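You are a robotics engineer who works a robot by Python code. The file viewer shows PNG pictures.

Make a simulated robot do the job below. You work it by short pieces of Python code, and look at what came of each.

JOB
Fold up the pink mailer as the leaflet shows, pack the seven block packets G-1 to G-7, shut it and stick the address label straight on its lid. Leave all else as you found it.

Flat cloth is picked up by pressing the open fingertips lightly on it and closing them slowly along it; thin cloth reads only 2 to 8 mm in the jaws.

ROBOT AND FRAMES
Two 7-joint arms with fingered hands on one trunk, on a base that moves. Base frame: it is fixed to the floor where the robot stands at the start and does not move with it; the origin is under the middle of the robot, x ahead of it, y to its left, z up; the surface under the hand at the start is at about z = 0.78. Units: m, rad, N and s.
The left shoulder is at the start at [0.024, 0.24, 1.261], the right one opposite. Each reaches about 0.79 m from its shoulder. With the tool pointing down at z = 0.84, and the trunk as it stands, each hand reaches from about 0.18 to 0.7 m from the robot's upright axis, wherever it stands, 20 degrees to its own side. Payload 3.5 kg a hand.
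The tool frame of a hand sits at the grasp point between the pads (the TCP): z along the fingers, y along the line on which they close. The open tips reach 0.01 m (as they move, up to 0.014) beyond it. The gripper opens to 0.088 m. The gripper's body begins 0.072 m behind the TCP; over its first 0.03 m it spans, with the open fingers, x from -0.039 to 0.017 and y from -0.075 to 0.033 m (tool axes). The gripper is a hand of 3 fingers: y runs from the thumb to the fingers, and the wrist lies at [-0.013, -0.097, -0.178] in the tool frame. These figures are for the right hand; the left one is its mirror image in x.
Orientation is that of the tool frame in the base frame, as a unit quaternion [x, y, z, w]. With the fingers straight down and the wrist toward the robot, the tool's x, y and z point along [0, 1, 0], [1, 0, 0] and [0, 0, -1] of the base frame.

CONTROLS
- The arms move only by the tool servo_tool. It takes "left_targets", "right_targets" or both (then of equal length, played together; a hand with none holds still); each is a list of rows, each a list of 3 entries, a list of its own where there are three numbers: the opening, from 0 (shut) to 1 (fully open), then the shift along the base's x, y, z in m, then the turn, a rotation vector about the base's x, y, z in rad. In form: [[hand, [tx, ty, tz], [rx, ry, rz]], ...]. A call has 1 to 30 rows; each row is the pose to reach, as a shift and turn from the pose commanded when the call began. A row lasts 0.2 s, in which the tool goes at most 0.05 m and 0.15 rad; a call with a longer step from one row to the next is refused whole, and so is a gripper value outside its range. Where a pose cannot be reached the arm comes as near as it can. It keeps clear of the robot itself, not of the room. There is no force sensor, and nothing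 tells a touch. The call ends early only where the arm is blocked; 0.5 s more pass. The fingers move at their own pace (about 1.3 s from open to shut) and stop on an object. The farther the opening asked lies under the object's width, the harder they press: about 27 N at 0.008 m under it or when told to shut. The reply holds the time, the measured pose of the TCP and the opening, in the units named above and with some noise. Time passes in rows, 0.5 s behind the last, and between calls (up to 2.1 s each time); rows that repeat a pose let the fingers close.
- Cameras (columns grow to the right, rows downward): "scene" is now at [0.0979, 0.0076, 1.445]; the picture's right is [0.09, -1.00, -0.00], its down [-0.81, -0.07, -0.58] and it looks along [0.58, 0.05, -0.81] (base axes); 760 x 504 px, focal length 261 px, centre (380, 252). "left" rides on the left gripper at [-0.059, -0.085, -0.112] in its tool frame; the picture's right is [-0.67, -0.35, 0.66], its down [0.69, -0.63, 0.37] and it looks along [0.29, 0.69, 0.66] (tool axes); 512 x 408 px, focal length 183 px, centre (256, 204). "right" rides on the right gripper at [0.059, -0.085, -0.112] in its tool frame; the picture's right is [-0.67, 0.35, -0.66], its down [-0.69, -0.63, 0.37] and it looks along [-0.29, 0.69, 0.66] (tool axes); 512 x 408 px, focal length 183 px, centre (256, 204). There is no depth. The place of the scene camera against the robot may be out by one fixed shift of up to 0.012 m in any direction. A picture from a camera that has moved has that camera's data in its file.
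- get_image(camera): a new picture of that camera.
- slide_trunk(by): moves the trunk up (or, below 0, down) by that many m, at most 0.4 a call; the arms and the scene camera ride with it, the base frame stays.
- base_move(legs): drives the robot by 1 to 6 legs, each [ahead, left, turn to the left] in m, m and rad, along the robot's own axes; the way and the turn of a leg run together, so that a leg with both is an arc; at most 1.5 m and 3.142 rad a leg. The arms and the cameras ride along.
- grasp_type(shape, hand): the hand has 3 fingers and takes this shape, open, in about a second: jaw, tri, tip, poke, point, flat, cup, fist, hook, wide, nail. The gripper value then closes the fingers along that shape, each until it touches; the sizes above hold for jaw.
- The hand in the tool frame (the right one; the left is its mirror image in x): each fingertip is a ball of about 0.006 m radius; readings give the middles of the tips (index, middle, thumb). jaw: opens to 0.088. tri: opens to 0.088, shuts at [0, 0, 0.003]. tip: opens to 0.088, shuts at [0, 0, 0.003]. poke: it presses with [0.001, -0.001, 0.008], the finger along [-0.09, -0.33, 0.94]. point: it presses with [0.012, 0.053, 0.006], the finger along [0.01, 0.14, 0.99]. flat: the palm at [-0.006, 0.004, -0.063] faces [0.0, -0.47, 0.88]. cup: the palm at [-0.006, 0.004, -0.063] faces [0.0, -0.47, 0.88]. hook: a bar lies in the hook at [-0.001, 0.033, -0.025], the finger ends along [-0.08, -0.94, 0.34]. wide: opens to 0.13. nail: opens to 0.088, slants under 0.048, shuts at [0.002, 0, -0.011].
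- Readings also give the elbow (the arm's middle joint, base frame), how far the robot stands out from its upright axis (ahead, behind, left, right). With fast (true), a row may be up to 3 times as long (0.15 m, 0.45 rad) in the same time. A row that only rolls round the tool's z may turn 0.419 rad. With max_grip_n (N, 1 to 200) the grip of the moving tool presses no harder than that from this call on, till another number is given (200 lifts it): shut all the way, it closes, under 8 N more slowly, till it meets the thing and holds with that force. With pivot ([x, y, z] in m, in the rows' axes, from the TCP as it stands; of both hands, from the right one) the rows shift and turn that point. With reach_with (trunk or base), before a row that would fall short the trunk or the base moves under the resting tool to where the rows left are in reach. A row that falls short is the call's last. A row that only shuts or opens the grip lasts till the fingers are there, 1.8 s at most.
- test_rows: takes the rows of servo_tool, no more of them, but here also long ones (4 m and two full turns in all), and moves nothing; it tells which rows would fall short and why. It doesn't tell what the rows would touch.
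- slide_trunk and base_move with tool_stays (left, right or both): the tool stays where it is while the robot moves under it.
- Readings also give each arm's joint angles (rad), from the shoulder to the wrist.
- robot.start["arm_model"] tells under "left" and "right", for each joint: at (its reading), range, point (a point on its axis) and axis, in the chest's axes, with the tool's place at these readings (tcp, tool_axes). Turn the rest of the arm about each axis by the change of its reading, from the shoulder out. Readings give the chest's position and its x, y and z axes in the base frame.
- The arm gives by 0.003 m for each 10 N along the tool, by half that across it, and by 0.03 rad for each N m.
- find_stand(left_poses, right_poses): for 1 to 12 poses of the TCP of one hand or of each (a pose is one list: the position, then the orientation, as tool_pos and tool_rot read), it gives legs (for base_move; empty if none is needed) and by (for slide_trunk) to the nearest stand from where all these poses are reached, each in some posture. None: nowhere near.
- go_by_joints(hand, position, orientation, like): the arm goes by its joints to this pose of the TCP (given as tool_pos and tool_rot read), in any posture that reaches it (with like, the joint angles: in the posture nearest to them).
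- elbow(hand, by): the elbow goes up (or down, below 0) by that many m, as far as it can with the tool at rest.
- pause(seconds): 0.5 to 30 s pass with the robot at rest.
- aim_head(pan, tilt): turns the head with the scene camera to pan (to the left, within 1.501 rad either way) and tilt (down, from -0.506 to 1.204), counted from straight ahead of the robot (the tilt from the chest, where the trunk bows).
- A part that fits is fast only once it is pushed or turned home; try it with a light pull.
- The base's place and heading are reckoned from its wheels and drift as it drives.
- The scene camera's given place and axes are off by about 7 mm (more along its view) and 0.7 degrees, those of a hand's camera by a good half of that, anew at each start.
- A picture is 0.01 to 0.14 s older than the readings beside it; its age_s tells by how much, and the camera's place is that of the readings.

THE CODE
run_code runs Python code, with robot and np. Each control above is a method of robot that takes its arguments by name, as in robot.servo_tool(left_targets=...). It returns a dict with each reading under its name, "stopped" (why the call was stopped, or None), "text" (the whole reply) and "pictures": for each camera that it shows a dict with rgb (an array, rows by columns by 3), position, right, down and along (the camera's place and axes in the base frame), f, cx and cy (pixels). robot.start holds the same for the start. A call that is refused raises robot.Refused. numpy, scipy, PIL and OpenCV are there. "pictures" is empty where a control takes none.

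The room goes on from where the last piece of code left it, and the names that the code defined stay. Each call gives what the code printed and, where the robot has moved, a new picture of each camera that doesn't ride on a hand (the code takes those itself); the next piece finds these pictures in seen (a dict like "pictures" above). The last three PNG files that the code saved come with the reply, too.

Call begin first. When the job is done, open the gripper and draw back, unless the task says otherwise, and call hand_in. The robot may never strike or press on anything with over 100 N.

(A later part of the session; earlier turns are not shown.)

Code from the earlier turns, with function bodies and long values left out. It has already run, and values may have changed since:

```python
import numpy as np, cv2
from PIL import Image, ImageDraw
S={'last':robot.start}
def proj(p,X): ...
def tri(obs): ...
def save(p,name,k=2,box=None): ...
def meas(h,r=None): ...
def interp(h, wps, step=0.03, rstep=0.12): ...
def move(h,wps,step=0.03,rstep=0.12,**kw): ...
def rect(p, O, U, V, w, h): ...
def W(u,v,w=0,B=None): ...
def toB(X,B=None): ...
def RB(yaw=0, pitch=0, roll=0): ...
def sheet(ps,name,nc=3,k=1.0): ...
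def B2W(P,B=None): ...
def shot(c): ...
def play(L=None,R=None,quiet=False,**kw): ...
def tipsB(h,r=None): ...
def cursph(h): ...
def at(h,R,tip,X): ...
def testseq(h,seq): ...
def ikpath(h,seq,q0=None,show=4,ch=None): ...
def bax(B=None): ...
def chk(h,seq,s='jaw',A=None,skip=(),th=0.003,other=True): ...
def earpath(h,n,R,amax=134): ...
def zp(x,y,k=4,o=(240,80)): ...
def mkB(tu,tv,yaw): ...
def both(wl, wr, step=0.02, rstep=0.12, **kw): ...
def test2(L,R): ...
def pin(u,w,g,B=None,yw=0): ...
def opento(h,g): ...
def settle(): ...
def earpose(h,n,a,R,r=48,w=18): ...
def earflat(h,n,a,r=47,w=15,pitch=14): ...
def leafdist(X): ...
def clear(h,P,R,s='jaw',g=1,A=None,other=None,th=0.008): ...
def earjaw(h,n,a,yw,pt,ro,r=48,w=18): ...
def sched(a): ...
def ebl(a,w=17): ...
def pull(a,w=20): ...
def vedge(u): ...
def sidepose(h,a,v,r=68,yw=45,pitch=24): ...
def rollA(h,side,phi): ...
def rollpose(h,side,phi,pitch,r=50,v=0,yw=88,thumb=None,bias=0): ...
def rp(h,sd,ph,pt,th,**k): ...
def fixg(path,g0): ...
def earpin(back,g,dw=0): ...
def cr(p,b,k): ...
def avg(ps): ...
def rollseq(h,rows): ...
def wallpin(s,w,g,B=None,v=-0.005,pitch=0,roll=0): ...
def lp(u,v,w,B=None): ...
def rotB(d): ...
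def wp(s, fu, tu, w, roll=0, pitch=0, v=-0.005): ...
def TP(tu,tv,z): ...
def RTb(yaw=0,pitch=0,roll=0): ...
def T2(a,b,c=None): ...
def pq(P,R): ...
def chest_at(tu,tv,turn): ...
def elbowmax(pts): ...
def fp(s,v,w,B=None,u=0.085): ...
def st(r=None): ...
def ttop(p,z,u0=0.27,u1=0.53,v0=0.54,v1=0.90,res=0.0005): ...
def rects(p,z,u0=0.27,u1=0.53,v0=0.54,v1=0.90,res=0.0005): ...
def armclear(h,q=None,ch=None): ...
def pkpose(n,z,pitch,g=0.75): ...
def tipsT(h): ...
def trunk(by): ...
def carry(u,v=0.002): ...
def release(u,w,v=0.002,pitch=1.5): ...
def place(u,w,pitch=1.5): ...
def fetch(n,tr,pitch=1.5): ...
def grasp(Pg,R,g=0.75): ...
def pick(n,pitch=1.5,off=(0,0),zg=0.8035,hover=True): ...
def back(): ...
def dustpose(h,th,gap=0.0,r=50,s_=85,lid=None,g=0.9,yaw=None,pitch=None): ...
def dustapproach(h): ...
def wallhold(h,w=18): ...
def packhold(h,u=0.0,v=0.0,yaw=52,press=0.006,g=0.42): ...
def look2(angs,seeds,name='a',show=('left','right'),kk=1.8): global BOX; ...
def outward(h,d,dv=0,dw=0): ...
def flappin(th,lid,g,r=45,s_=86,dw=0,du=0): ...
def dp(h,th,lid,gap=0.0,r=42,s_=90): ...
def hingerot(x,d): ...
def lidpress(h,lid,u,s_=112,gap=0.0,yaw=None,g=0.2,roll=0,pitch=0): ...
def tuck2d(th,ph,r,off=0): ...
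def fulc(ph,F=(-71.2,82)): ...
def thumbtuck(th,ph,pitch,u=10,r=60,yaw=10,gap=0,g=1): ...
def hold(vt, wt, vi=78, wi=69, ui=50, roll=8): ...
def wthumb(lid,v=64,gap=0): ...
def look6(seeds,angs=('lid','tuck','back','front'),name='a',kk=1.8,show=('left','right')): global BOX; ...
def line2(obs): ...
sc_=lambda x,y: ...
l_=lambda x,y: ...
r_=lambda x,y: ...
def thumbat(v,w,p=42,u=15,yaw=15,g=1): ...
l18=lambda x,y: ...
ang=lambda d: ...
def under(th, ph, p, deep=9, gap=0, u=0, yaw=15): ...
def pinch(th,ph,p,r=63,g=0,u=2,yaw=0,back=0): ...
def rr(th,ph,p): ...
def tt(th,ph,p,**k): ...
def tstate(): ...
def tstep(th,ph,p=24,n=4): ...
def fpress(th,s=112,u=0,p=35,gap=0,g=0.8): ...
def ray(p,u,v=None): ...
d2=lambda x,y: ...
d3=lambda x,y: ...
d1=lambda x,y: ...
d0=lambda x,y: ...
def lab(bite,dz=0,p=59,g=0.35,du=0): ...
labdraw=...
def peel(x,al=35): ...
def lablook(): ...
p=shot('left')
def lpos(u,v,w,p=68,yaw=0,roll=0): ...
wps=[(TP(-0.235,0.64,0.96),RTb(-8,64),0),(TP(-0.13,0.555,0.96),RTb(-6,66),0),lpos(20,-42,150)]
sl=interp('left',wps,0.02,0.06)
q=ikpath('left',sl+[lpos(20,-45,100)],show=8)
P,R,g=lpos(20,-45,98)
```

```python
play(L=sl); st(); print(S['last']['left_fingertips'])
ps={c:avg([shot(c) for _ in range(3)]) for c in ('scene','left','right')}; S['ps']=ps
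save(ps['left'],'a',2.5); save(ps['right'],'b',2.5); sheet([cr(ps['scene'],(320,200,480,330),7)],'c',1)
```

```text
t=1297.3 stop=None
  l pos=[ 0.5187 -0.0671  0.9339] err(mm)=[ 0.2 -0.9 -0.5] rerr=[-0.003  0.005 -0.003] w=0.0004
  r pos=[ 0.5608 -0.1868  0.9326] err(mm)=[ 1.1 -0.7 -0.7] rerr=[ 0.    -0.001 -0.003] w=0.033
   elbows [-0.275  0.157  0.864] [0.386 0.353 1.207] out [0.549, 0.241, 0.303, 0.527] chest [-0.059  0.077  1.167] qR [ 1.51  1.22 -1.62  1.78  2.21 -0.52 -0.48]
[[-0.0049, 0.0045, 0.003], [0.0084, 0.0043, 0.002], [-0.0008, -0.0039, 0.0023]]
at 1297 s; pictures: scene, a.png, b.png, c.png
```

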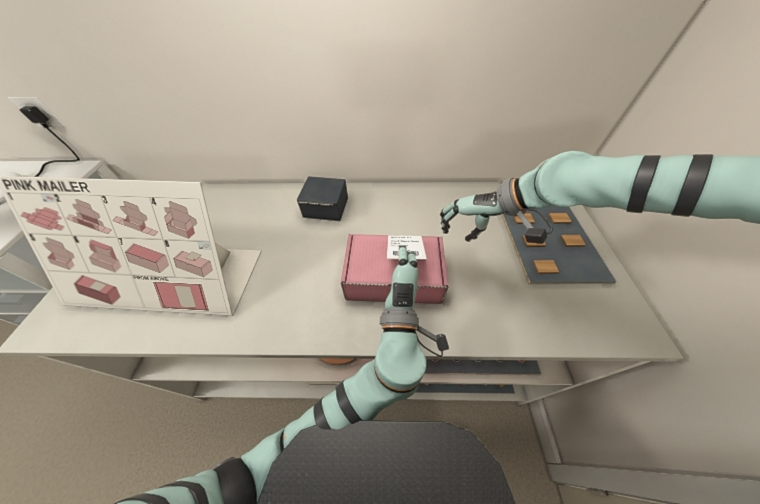

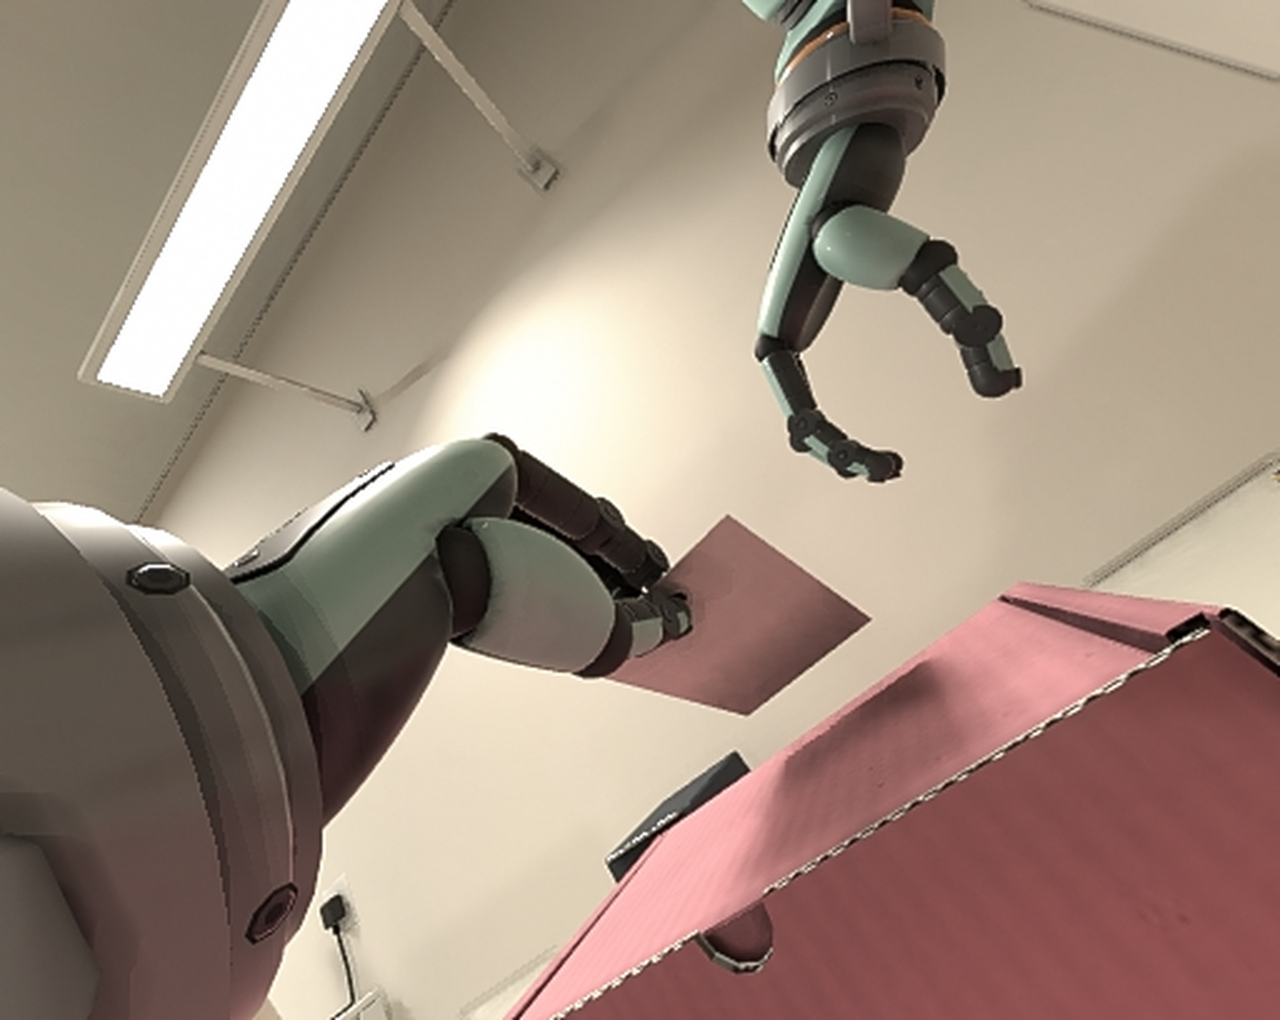

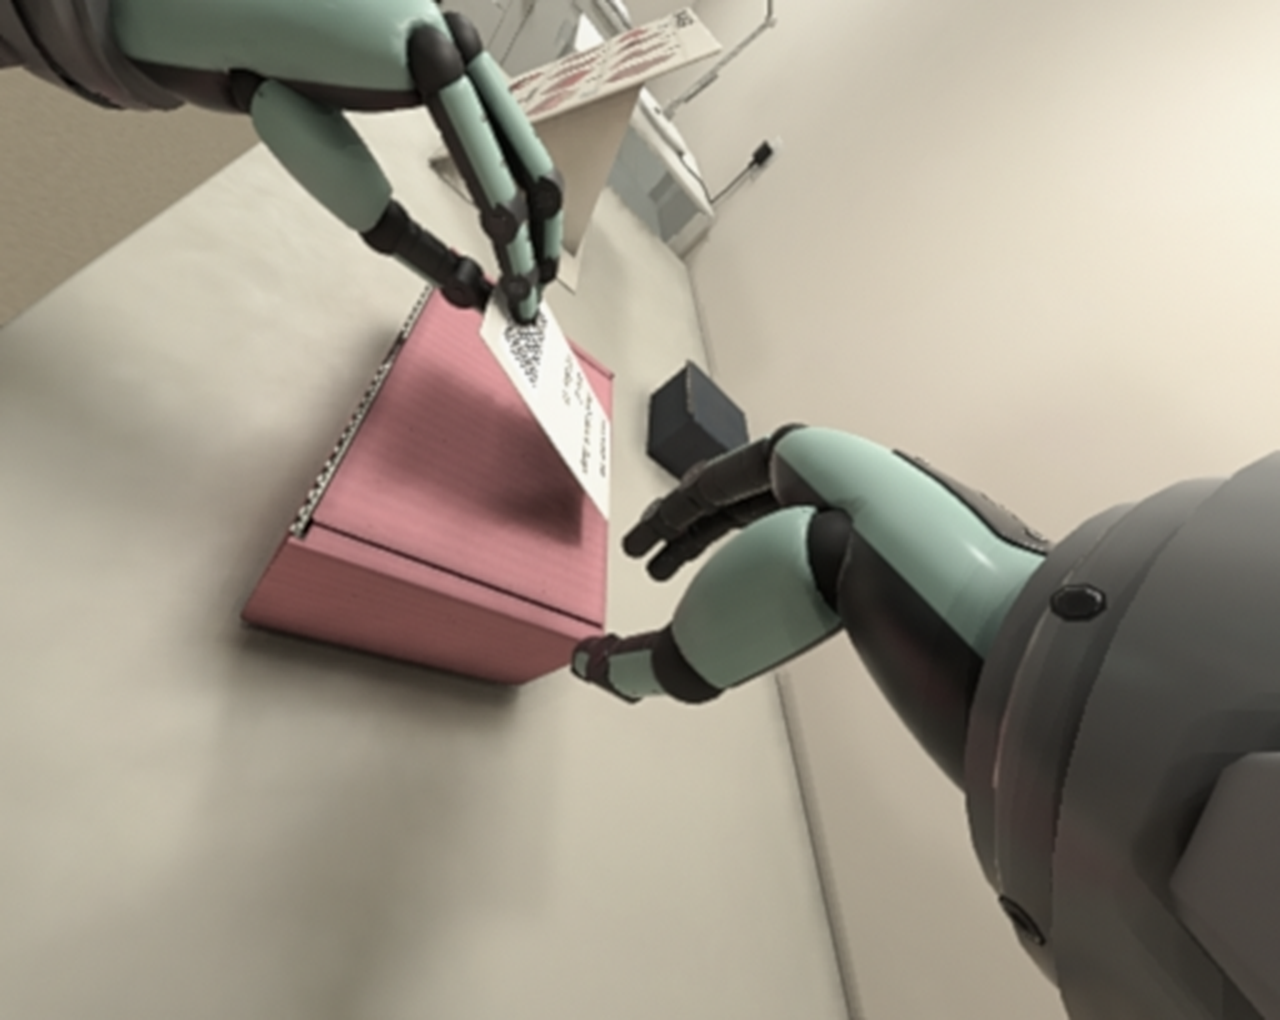

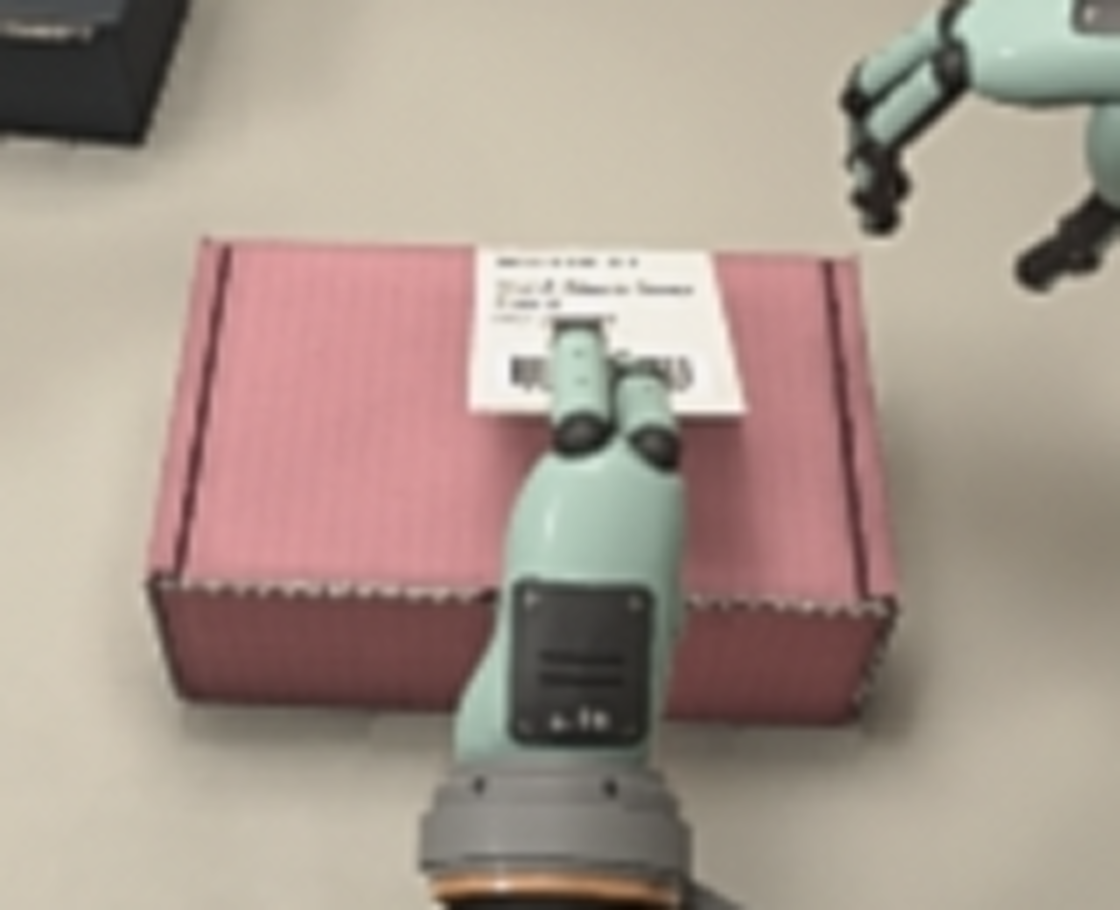

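```python
pS,pL,pR=[S['ps'][c] for c in ('scene','left','right')]
s_=lambda x,y:(pS,320+x/7,200+y/7); l_=lambda x,y:(pL,x/2.5,y/2.5); r_=lambda x,y:(pR,x/2.5,y/2.5)
pts={'lBR':[s_(710,252),l_(872,620),r_(608,521)],'lBL':[s_(475,248),l_(749,716),r_(609,422)],'lFR':[s_(748,414),l_(727,514),r_(480,332)],
'bBR':[s_(858,256),l_(1021,582),r_(605,641)],'bBL':[s_(204,238),r_(614,373)],'bFR':[s_(897,600),l_(1222,607),r_(288,538)],'bFL':[s_(148,572),r_(428,283)]}
Q={}
for k,o in pts.items():
    X,e=tri(o); Q[k]=np.ravel(toB(X))*1000; print(k,Q[k].round(1),[x.tolist() for x in e])
o,d=ray(*s_(469,412)); 
Pt,Rt=meas('left')
for k in ('lBR','lBL','lFR'): print(k,'tool',(Rt.inv().apply(B2W(Q[k]/1000).ravel()-Pt)*1000).round(1))
for a,b in (('lBL','lBR'),('lFR','lBR'),('bBL','bBR'),('bFR','bBR'),('bFL','bBL'),('bFL','bFR')):
    d=Q[b]-Q[a]; print(a,b,np.linalg.norm(d).round(1),'heading',np.degrees(np.arctan2(-d[0],d[1])).round(1),'dw',d[2].round(1))
```

```text
lBR [ 59.9  49.9 105.3] [[-0.4, 0.2], [-0.3, -0.7], [-0.0, 0.6]]
lBL [-17.5  48.9 104.6] [[0.0, 0.3], [-1.3, -0.3], [0.1, 0.9]]
lFR [ 60.3 -53.3 157.1] [[-0.4, 0.1], [0.1, -1.0], [-0.1, 0.4]]
bBR [114.5  70.   81.8] [[-0.5, 0.3], [-1.8, -0.7], [-0.3, 1.6]]
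bBL [-114.    69.3   83.4] [[0.0, -0.0], [-0.0, -0.0]]
bFR [114.9 -69.   81.6] [[0.1, 1.0], [-3.6, -1.8], [2.1, 0.7]]
bFL [-115.7  -62.9   55.9] [[1.4, 4.5], [6.6, -0.0]]
lBR tool [-37.6  -6.4 104.5]
lBL tool [ 39.8  -7.1 103.6]
lFR tool [-38.5   2.6 -10.6]
lBL lBR 77.4 heading -89.3 dw 0.7
lFR lBR 115.5 heading 0.2 dw -51.8
bBL bBR 228.5 heading -89.8 dw -1.6
bFR bBR 139.0 heading 0.1 dw 0.2
bFL bBL 135.0 heading -0.8 dw 27.5
bFL bFR 232.1 heading -91.5 dw 25.7
at 1297 s; pictures: none, as the robot has not moved
```

```python
move('left',[lpos(19,-33,140,yaw=-0.2),lpos(19,-32,133,yaw=-0.2)],0.005,0.05)
ps={c:avg([shot(c) for _ in range(3)]) for c in ('scene','left','right')}; S['ps']=ps
def target(p,k,box,w=83):
    im=Image.fromarray(p['rgb']).resize((int(p['rgb'].shape[1]*k),int(p['rgb'].shape[0]*k)),Image.LANCZOS); d=ImageDraw.Draw(im)
    X=np.array([W(u/1000,v/1000,w/1000) for u,v in ((-18.5,-56),(58.5,-56),(58.5,59.5),(-18.5,59.5),(-18.5,-56))]); d.line([tuple(x) for x in proj(p,X)*k],fill=(0,90,255))
    return np.array(im.crop([int(b*k) for b in box]))
sheet([target(ps['left'],5,(230,180,430,360))],'a',1); sheet([target(ps['right'],5,(100,100,300,280))],'b',1); sheet([target(ps['scene'],7,(320,200,480,330))],'c',1)
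```

```text
t=1299.3 stop=None
  l pos=[ 0.5286 -0.0672  0.9193] err(mm)=[0.1 0.  1.9] rerr=[-0.003  0.005  0.001] w=0.0004
  r pos=[ 0.56   -0.1864  0.9317] err(mm)=[ 0.3 -0.3 -1.6] rerr=[ 0.    -0.001 -0.003] w=0.033
at 1299 s; pictures: scene, a.png, b.png, c.png
```

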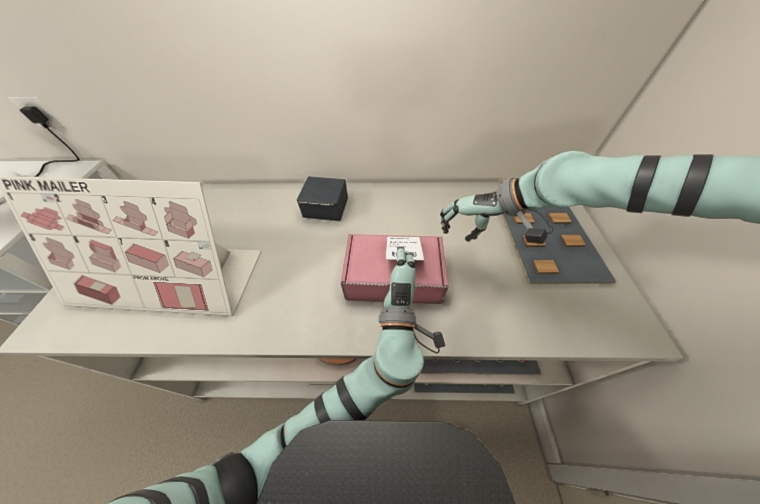

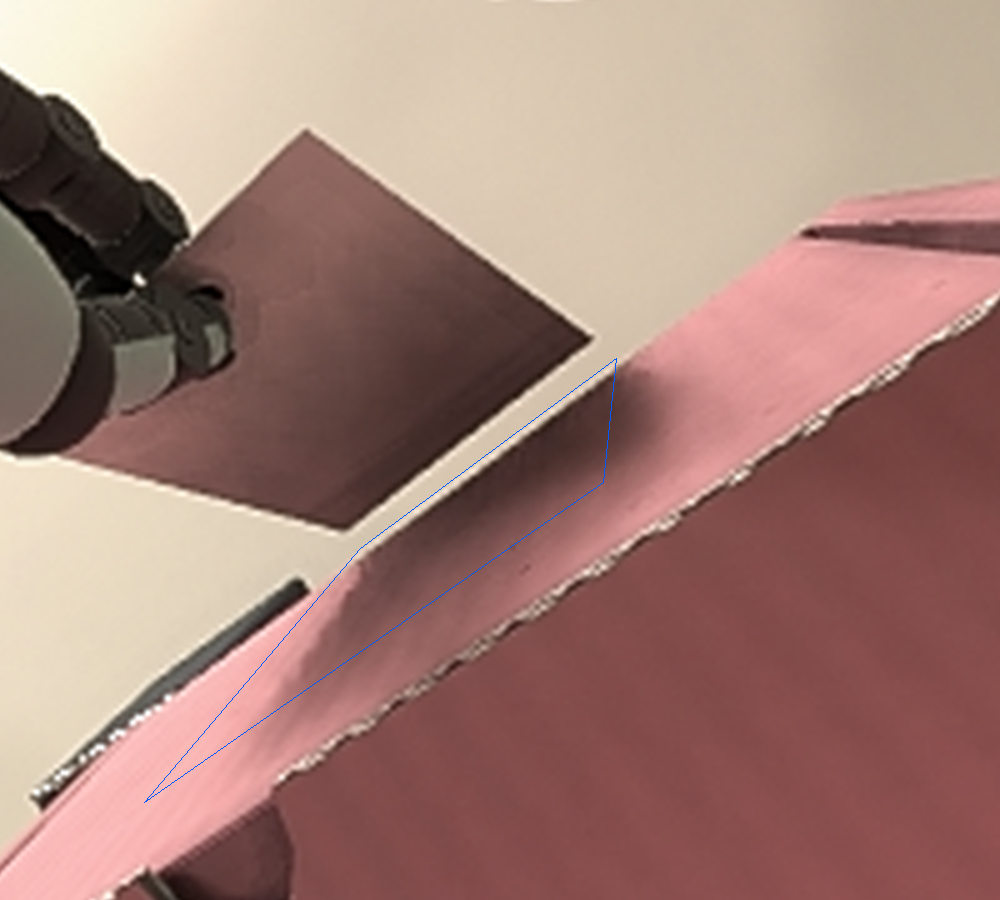

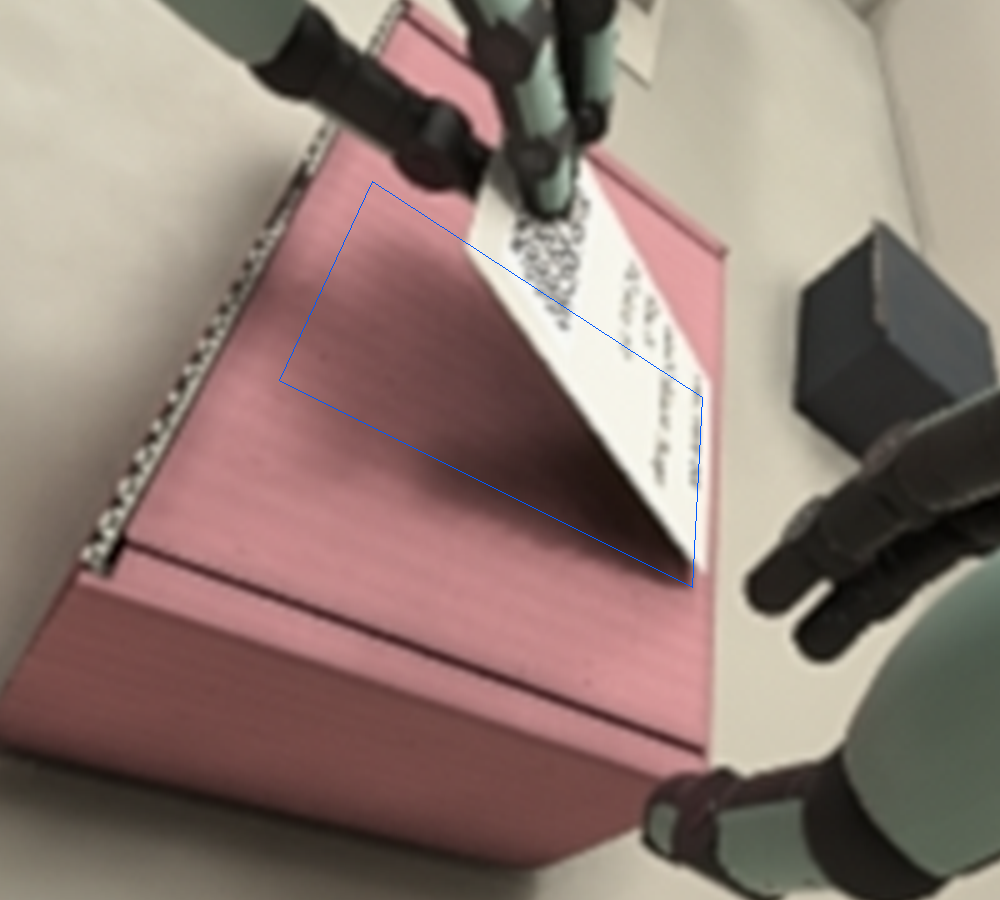

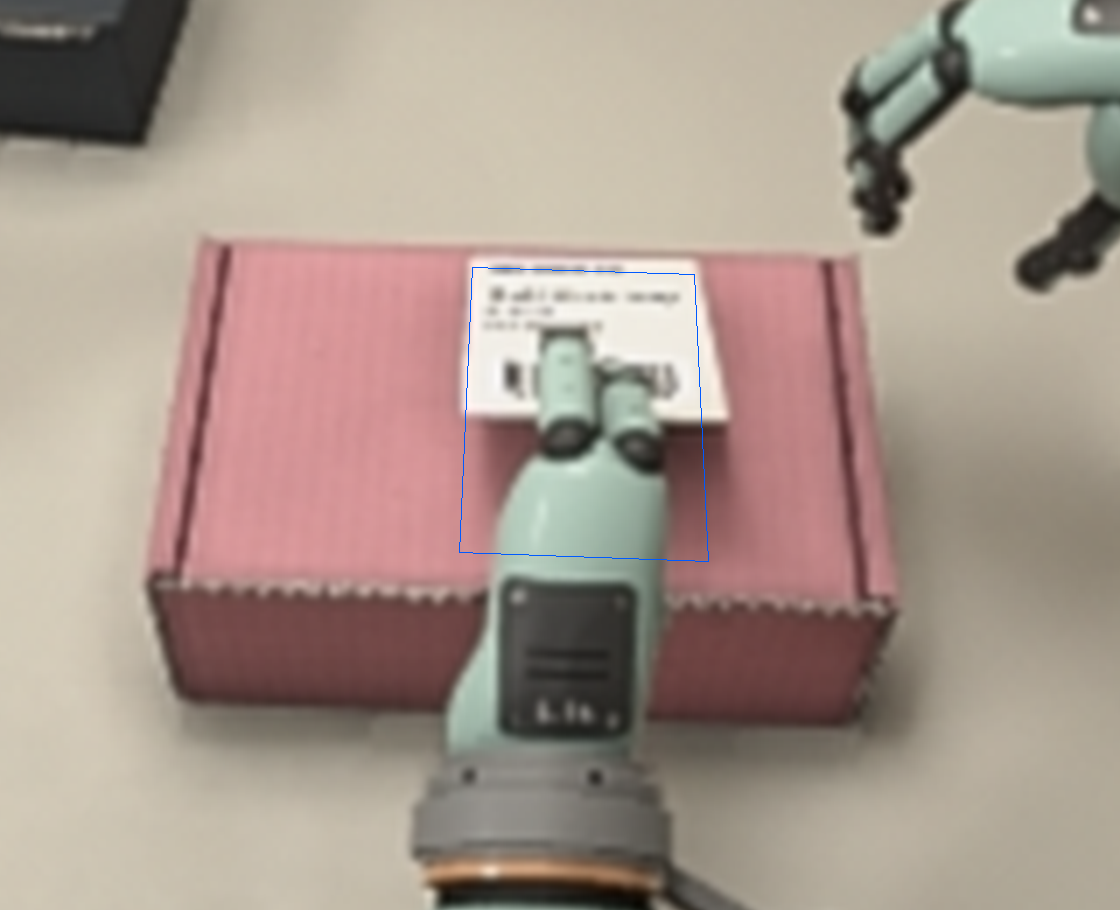

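```python
arc=[lpos(19,-32,125,yaw=-0.2)]+[lpos(19,59.5-np.sqrt(101.6**2-(w-81.5)**2),w-1.5,yaw=-0.2) for w in (122,117,112,107,102)]
move('left',arc,0.003,0.05); print(tipsB('left'),armclear('left'))
def views3():
    ps={c:avg([shot(c) for _ in range(3)]) for c in ('scene','left','right')}; S['ps']=ps
    sheet([target(ps['left'],5,(230,180,430,360),81.5)],'a',1); sheet([target(ps['right'],5,(100,100,300,280),81.5)],'b',1); sheet([target(ps['scene'],7,(320,200,480,330),81.5)],'c',1)
views3()
```

```text
t=1302.3 stop=None
  l pos=[ 0.52   -0.0661  0.8857] err(mm)=[-0.6 -0.5  0.8] rerr=[-0.001  0.005  0.002] w=0.001
  r pos=[ 0.56   -0.1863  0.9318] err(mm)=[ 0.3 -0.2 -1.5] rerr=[ 0.    -0.001 -0.003] w=0.033
[[ 25.9 -39.3 103.8]
 [ 11.5 -41.9 104.6]
 [ 21.1 -43.9  97.6]] {'leaf': np.float64(0.275), 'table': np.float64(0.04), 'wall': np.float64(0.562)}
at 1302 s; pictures: scene, a.png, b.png, c.png
```

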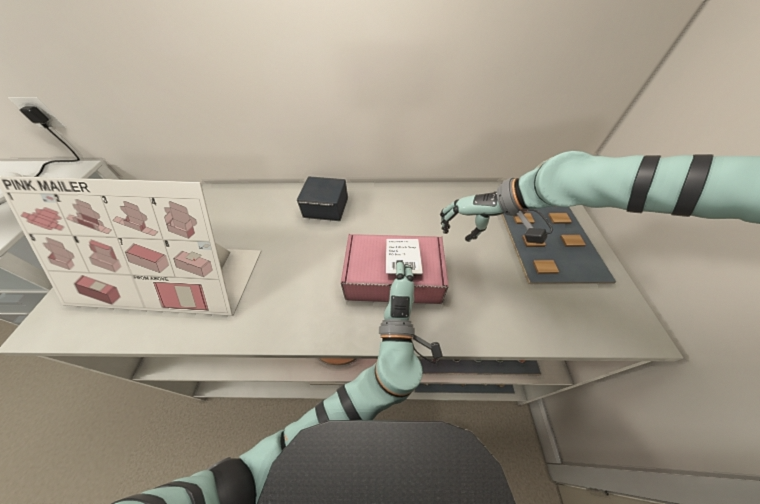

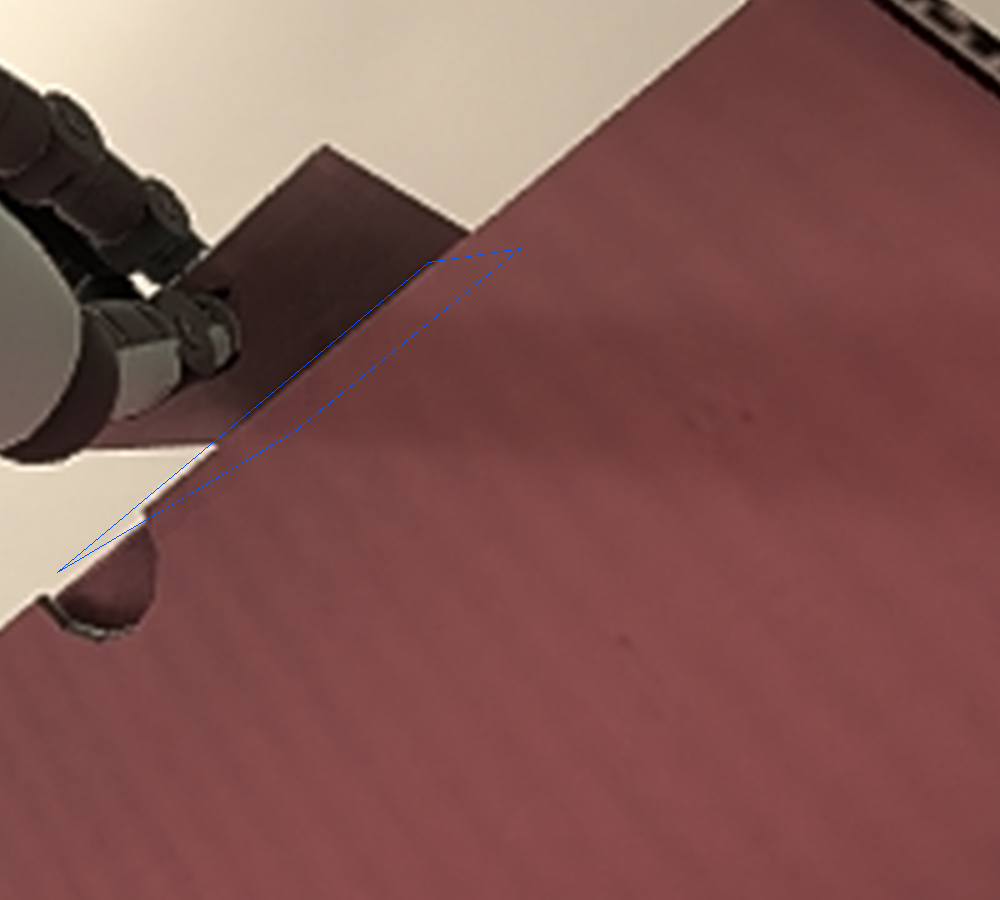

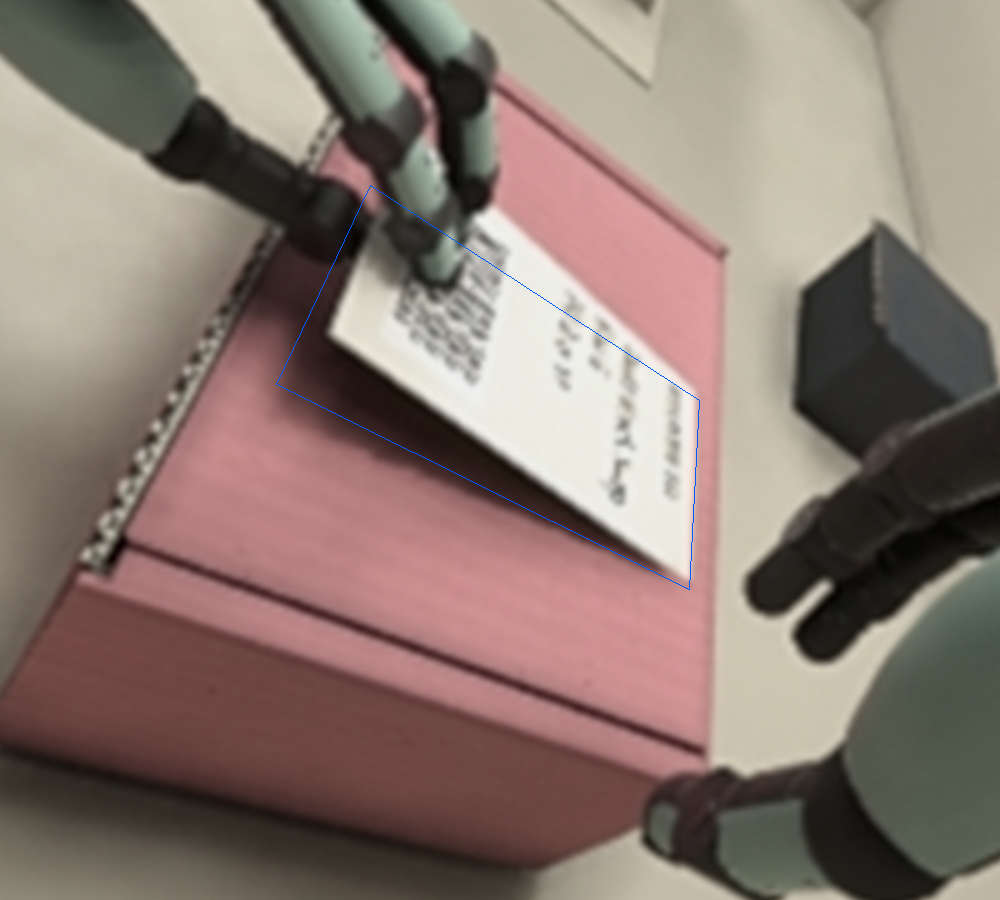

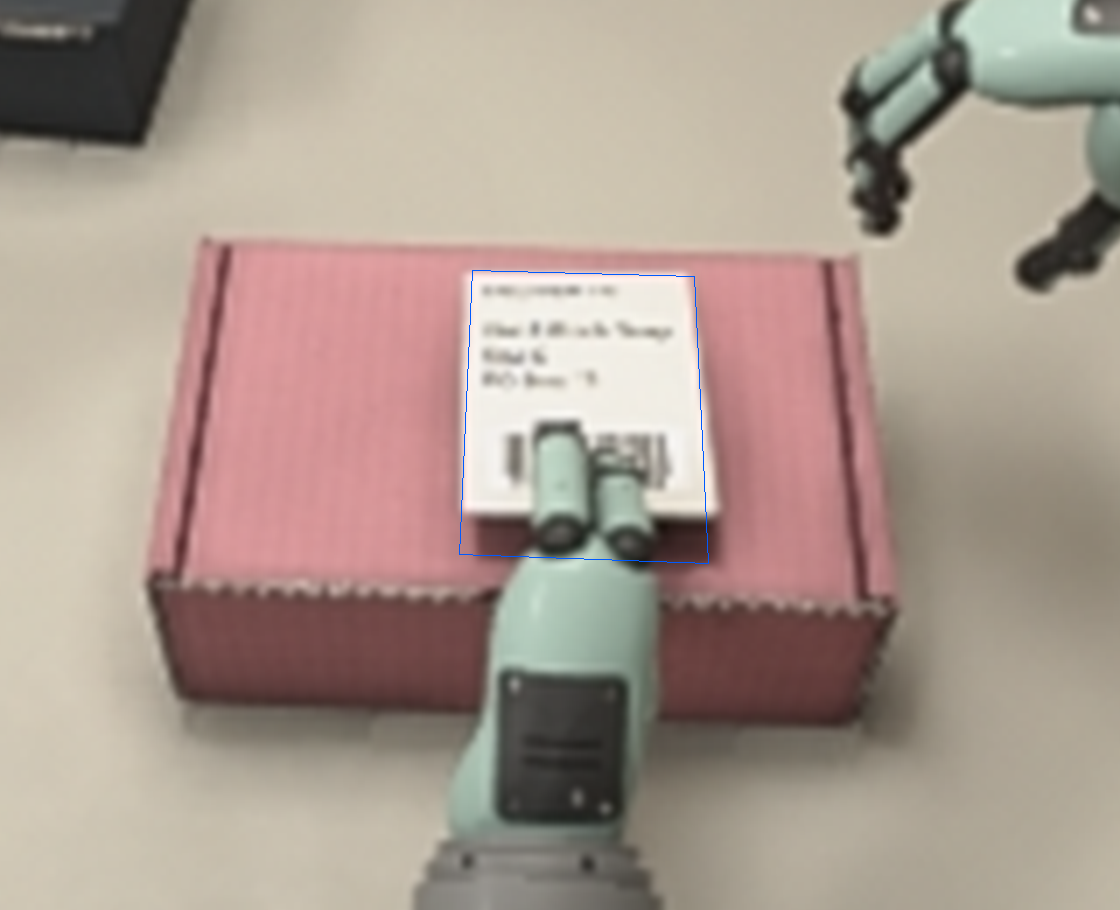

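```python
pS,pL,pR=[S['ps'][c] for c in ('scene','left','right')]
s_=lambda x,y:(pS,320+x/7,200+y/7); l5=lambda x,y:(pL,230+x/5,180+y/5); r5=lambda x,y:(pR,100+x/5,100+y/5)
pts={'lBR':[s_(692,276),r5(688,581)],'lBL':[s_(465,272),r5(700,393)],'lFR':[s_(720,516),l5(324,144),r5(326,333)]}
for k,o in pts.items():
    X,e=tri(o); Q[k]=np.ravel(toB(X))*1000; print(k,Q[k].round(1),[x.tolist() for x in e])
for a,b in (('lBL','lBR'),('lFR','lBR')):
    d=Q[b]-Q[a]; print(a,b,np.linalg.norm(d).round(1),'heading',np.degrees(np.arctan2(-d[0],d[1])).round(1),'dw',d[2].round(1))
def bt(p,w,res=0.25,u0=-125,u1=125,v0=-85,v1=85):
    U,V,Z=bax(); return rect(p,W(u0/1000,v1/1000,w/1000),U*(u1-u0)/1000,-V*(v1-v0)/1000,int((u1-u0)/res),int((v1-v0)/res))
sheet([bt(pS,82),bt(pR,82)],'a',1)
```

```text
lBR [57.4 57.6 83.8] [[-0.0, 0.1], [0.3, 0.0]]
lBL [-21.1  58.7  82. ] [[-0.0, -0.2], [-0.2, 0.0]]
lFR [ 59.  -53.9 103.9] [[-0.3, 0.4], [0.6, -0.9], [0.9, -0.0]]
lBL lBR 78.6 heading -90.8 dw 1.7
lFR lBR 113.3 heading 0.8 dw -20.1
at 1302 s; pictures: a.png
```

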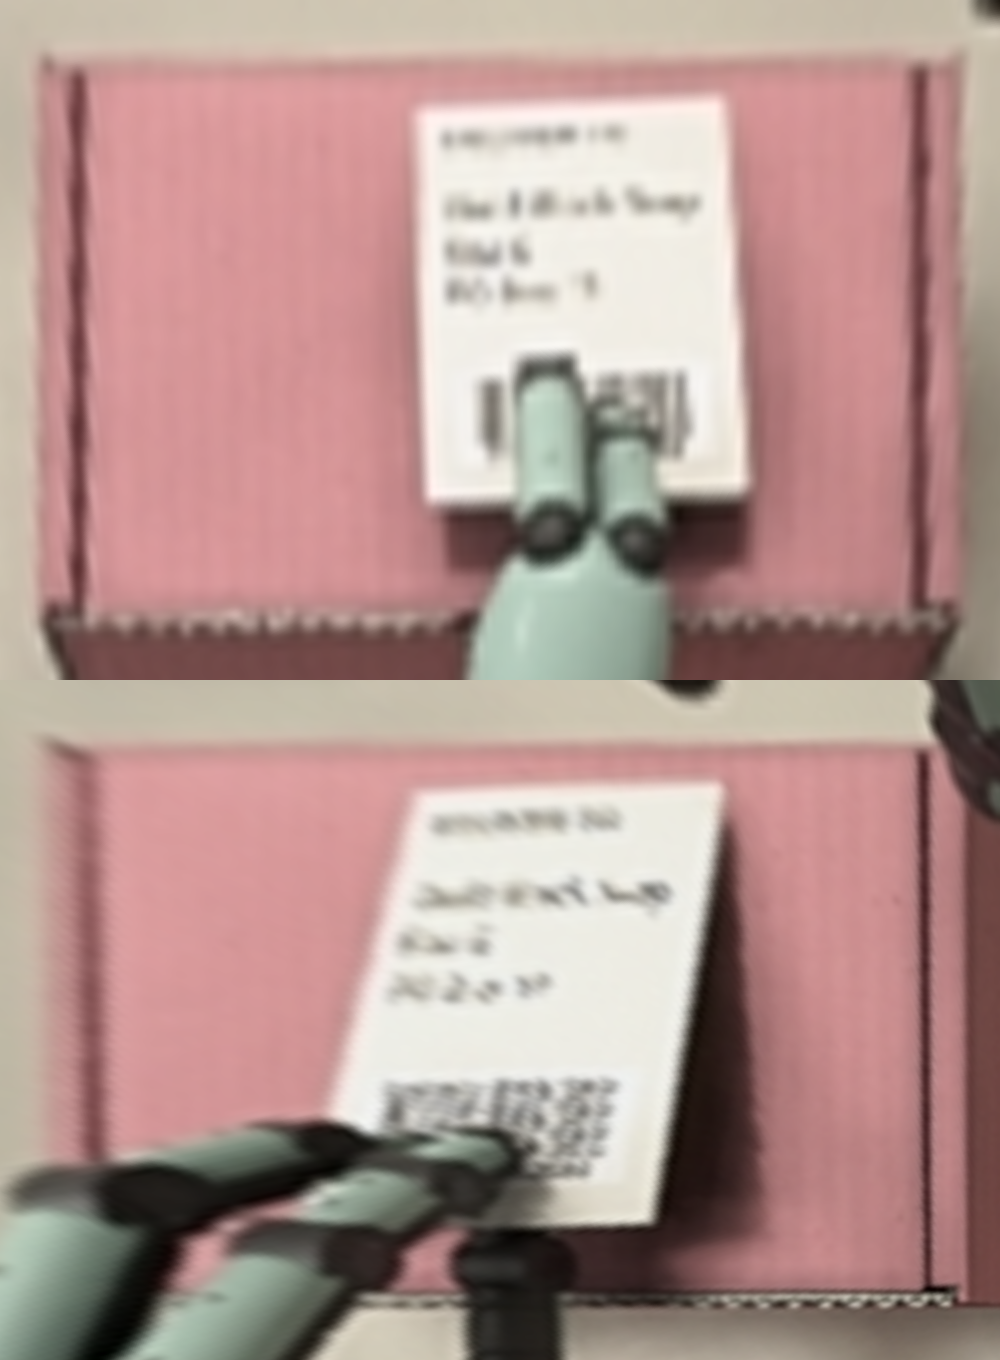

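```python
v_=59.5-np.sqrt(101.6**2-20.5**2)
move('left',[lpos(19,v_,100.5,yaw=-0.9),lpos(19,v_,100.5,yaw=-1.6)],0.003,0.05)
def labmeas(p,w=82,show=False):
    res=0.25; im=np.array(bt(p,w)).astype(float); wh=im[...,1]/(im[...,0]+1)*im[...,1]   # high on the white label
    out={}
    def edge(prof,lo,hi,sign):
        g=np.gradient(gaussian_filter1d(prof,3))*sign; i=lo+g[lo:hi].argmax(); a=g[i-4:i+5].clip(0); return (np.arange(i-4,i+5)@a)/a.sum()
    xs=np.arange(440,700,10); ys=[edge(wh[:,x-4:x+5].mean(1),85,122,1) for x in xs]; k=np.polyfit(xs,ys,1); out['far']=(round(-np.degrees(k[0]),2),round(85-np.polyval(k,570)*res,1))
    xs=np.r_[np.arange(110,400,15),np.arange(740,890,15)]; pk=im[...,1]/(im[...,0]+1); ys=[edge(pk[:,x-6:x+7].mean(1),45,90,-1) for x in xs]; k=np.polyfit(xs,ys,1); out['back']=(round(-np.degrees(k[0]),2),round(85-np.polyval(k,500)*res,1))
    out['farcorners']=[round(edge(wh[108:122].mean(0),390,440,1)*res-125,1),round(edge(wh[108:122].mean(0),700,760,-1)*res-125,1)]
    return out
from scipy.ndimage import gaussian_filter1d
print('before',labmeas(pS),labmeas(pR))
pS,pR=[avg([shot(c) for _ in range(4)]) for c in ('scene','right')]
print('after',labmeas(pS),labmeas(pR)); sheet([bt(pS,82),bt(pR,82)],'a',1)
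```

```text
t=1303.0 stop=None
  l pos=[ 0.5198 -0.0661  0.8855] err(mm)=[-0.8 -0.6  0.6] rerr=[0.002 0.004 0.005] w=0.001
  r pos=[ 0.56   -0.1863  0.9317] err(mm)=[ 0.3 -0.2 -1.6] rerr=[ 0.    -0.001 -0.003] w=0.033
before {'far': (np.float64(2.01), np.float64(59.5)), 'back': (np.float64(0.11), np.float64(69.9)), 'farcorners': [np.float64(-20.8), np.float64(56.2)]} {'far': (np.float64(1.77), np.float64(58.6)), 'back': (np.float64(0.1), np.float64(68.9)), 'farcorners': [np.float64(-21.5), np.float64(55.5)]}
after {'far': (np.float64(1.99), np.float64(59.4)), 'back': (np.float64(0.07), np.float64(69.9)), 'farcorners': [np.float64(-20.2), np.float64(56.5)]} {'far': (np.float64(1.33), np.float64(58.4)), 'back': (np.float64(0.18), np.float64(69.0)), 'farcorners': [np.float64(-21.5), np.float64(55.8)]}
at 1303 s; pictures: scene, a.png
```

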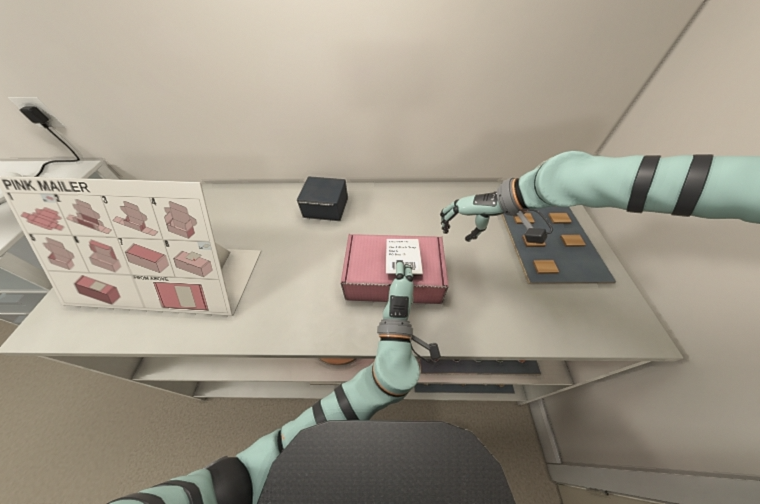

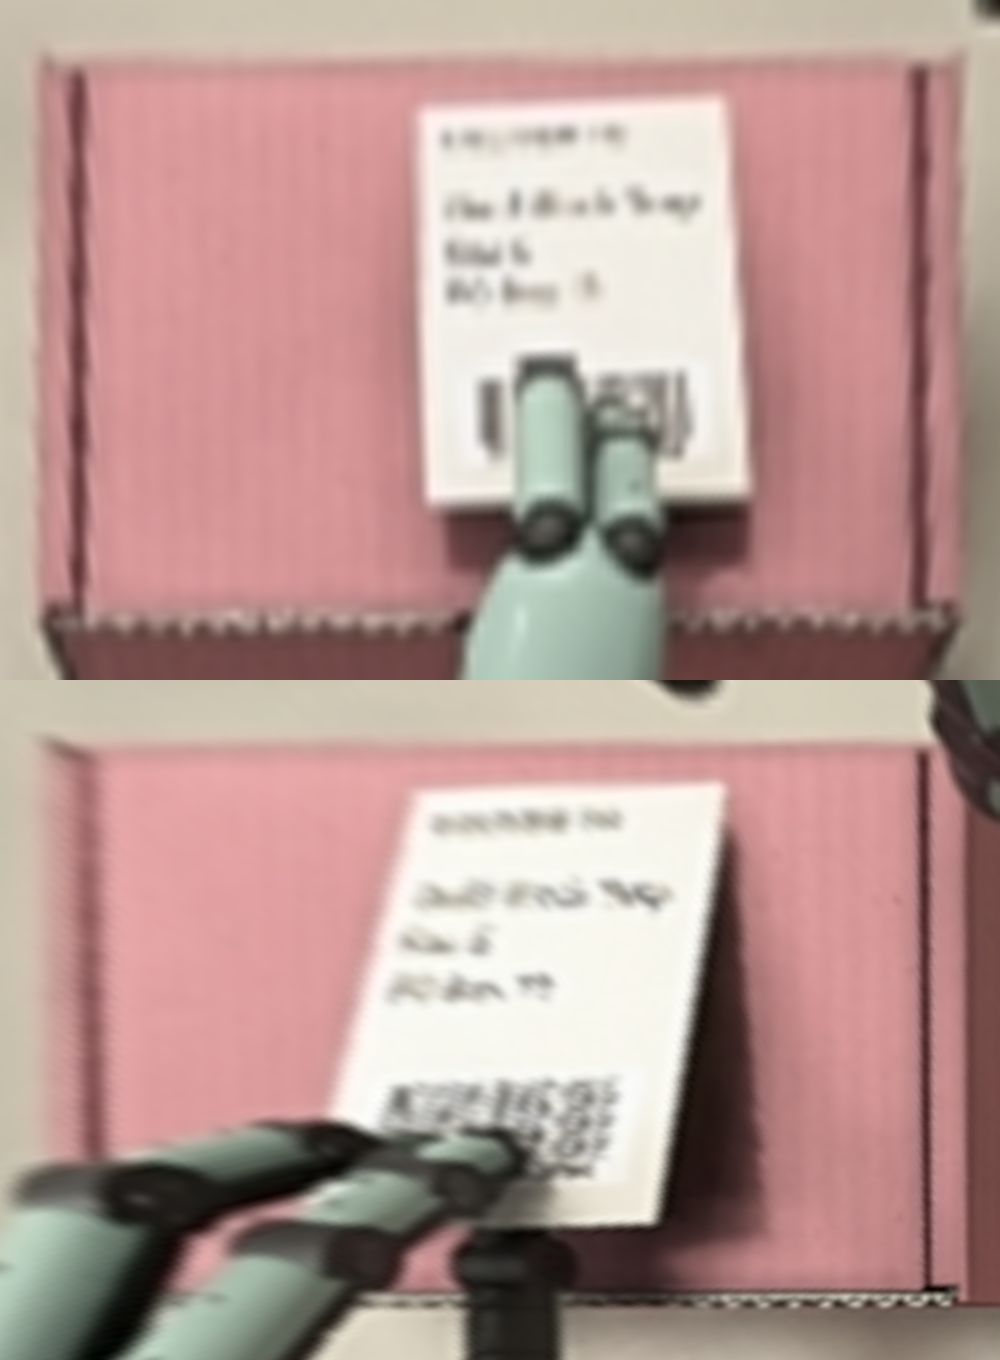

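```python
move('left',[lpos(17.7,v_,100.5,yaw=-1.6),lpos(16.4,v_,100.5,yaw=-1.6)],0.003,0.05); print(tipsB('left'))
pS,pR=[avg([shot(c) for _ in range(4)]) for c in ('scene','right')]
print('after',labmeas(pS),labmeas(pR)); sheet([bt(pS,82),bt(pR,82)],'a',1)
```

```text
t=1303.6 stop=None
  l pos=[ 0.5212 -0.0631  0.8844] err(mm)=[ 0.  -0.1 -0.5] rerr=[0.    0.003 0.   ] w=0.001
  r pos=[ 0.56   -0.1863  0.9317] err(mm)=[ 0.3 -0.2 -1.6] rerr=[ 0.    -0.001 -0.003] w=0.033
[[ 22.8 -38.9 102.5]
 [  8.4 -41.1 103.3]
 [ 17.9 -43.3  96.3]]
after {'far': (np.float64(0.4), np.float64(59.4)), 'back': (np.float64(0.07), np.float64(70.0)), 'farcorners': [np.float64(-19.7), np.float64(57.0)]} {'far': (np.float64(0.15), np.float64(58.2)), 'back': (np.float64(0.18), np.float64(68.9)), 'farcorners': [np.float64(-20.5), np.float64(56.2)]}
at 1304 s; pictures: scene, a.png
```

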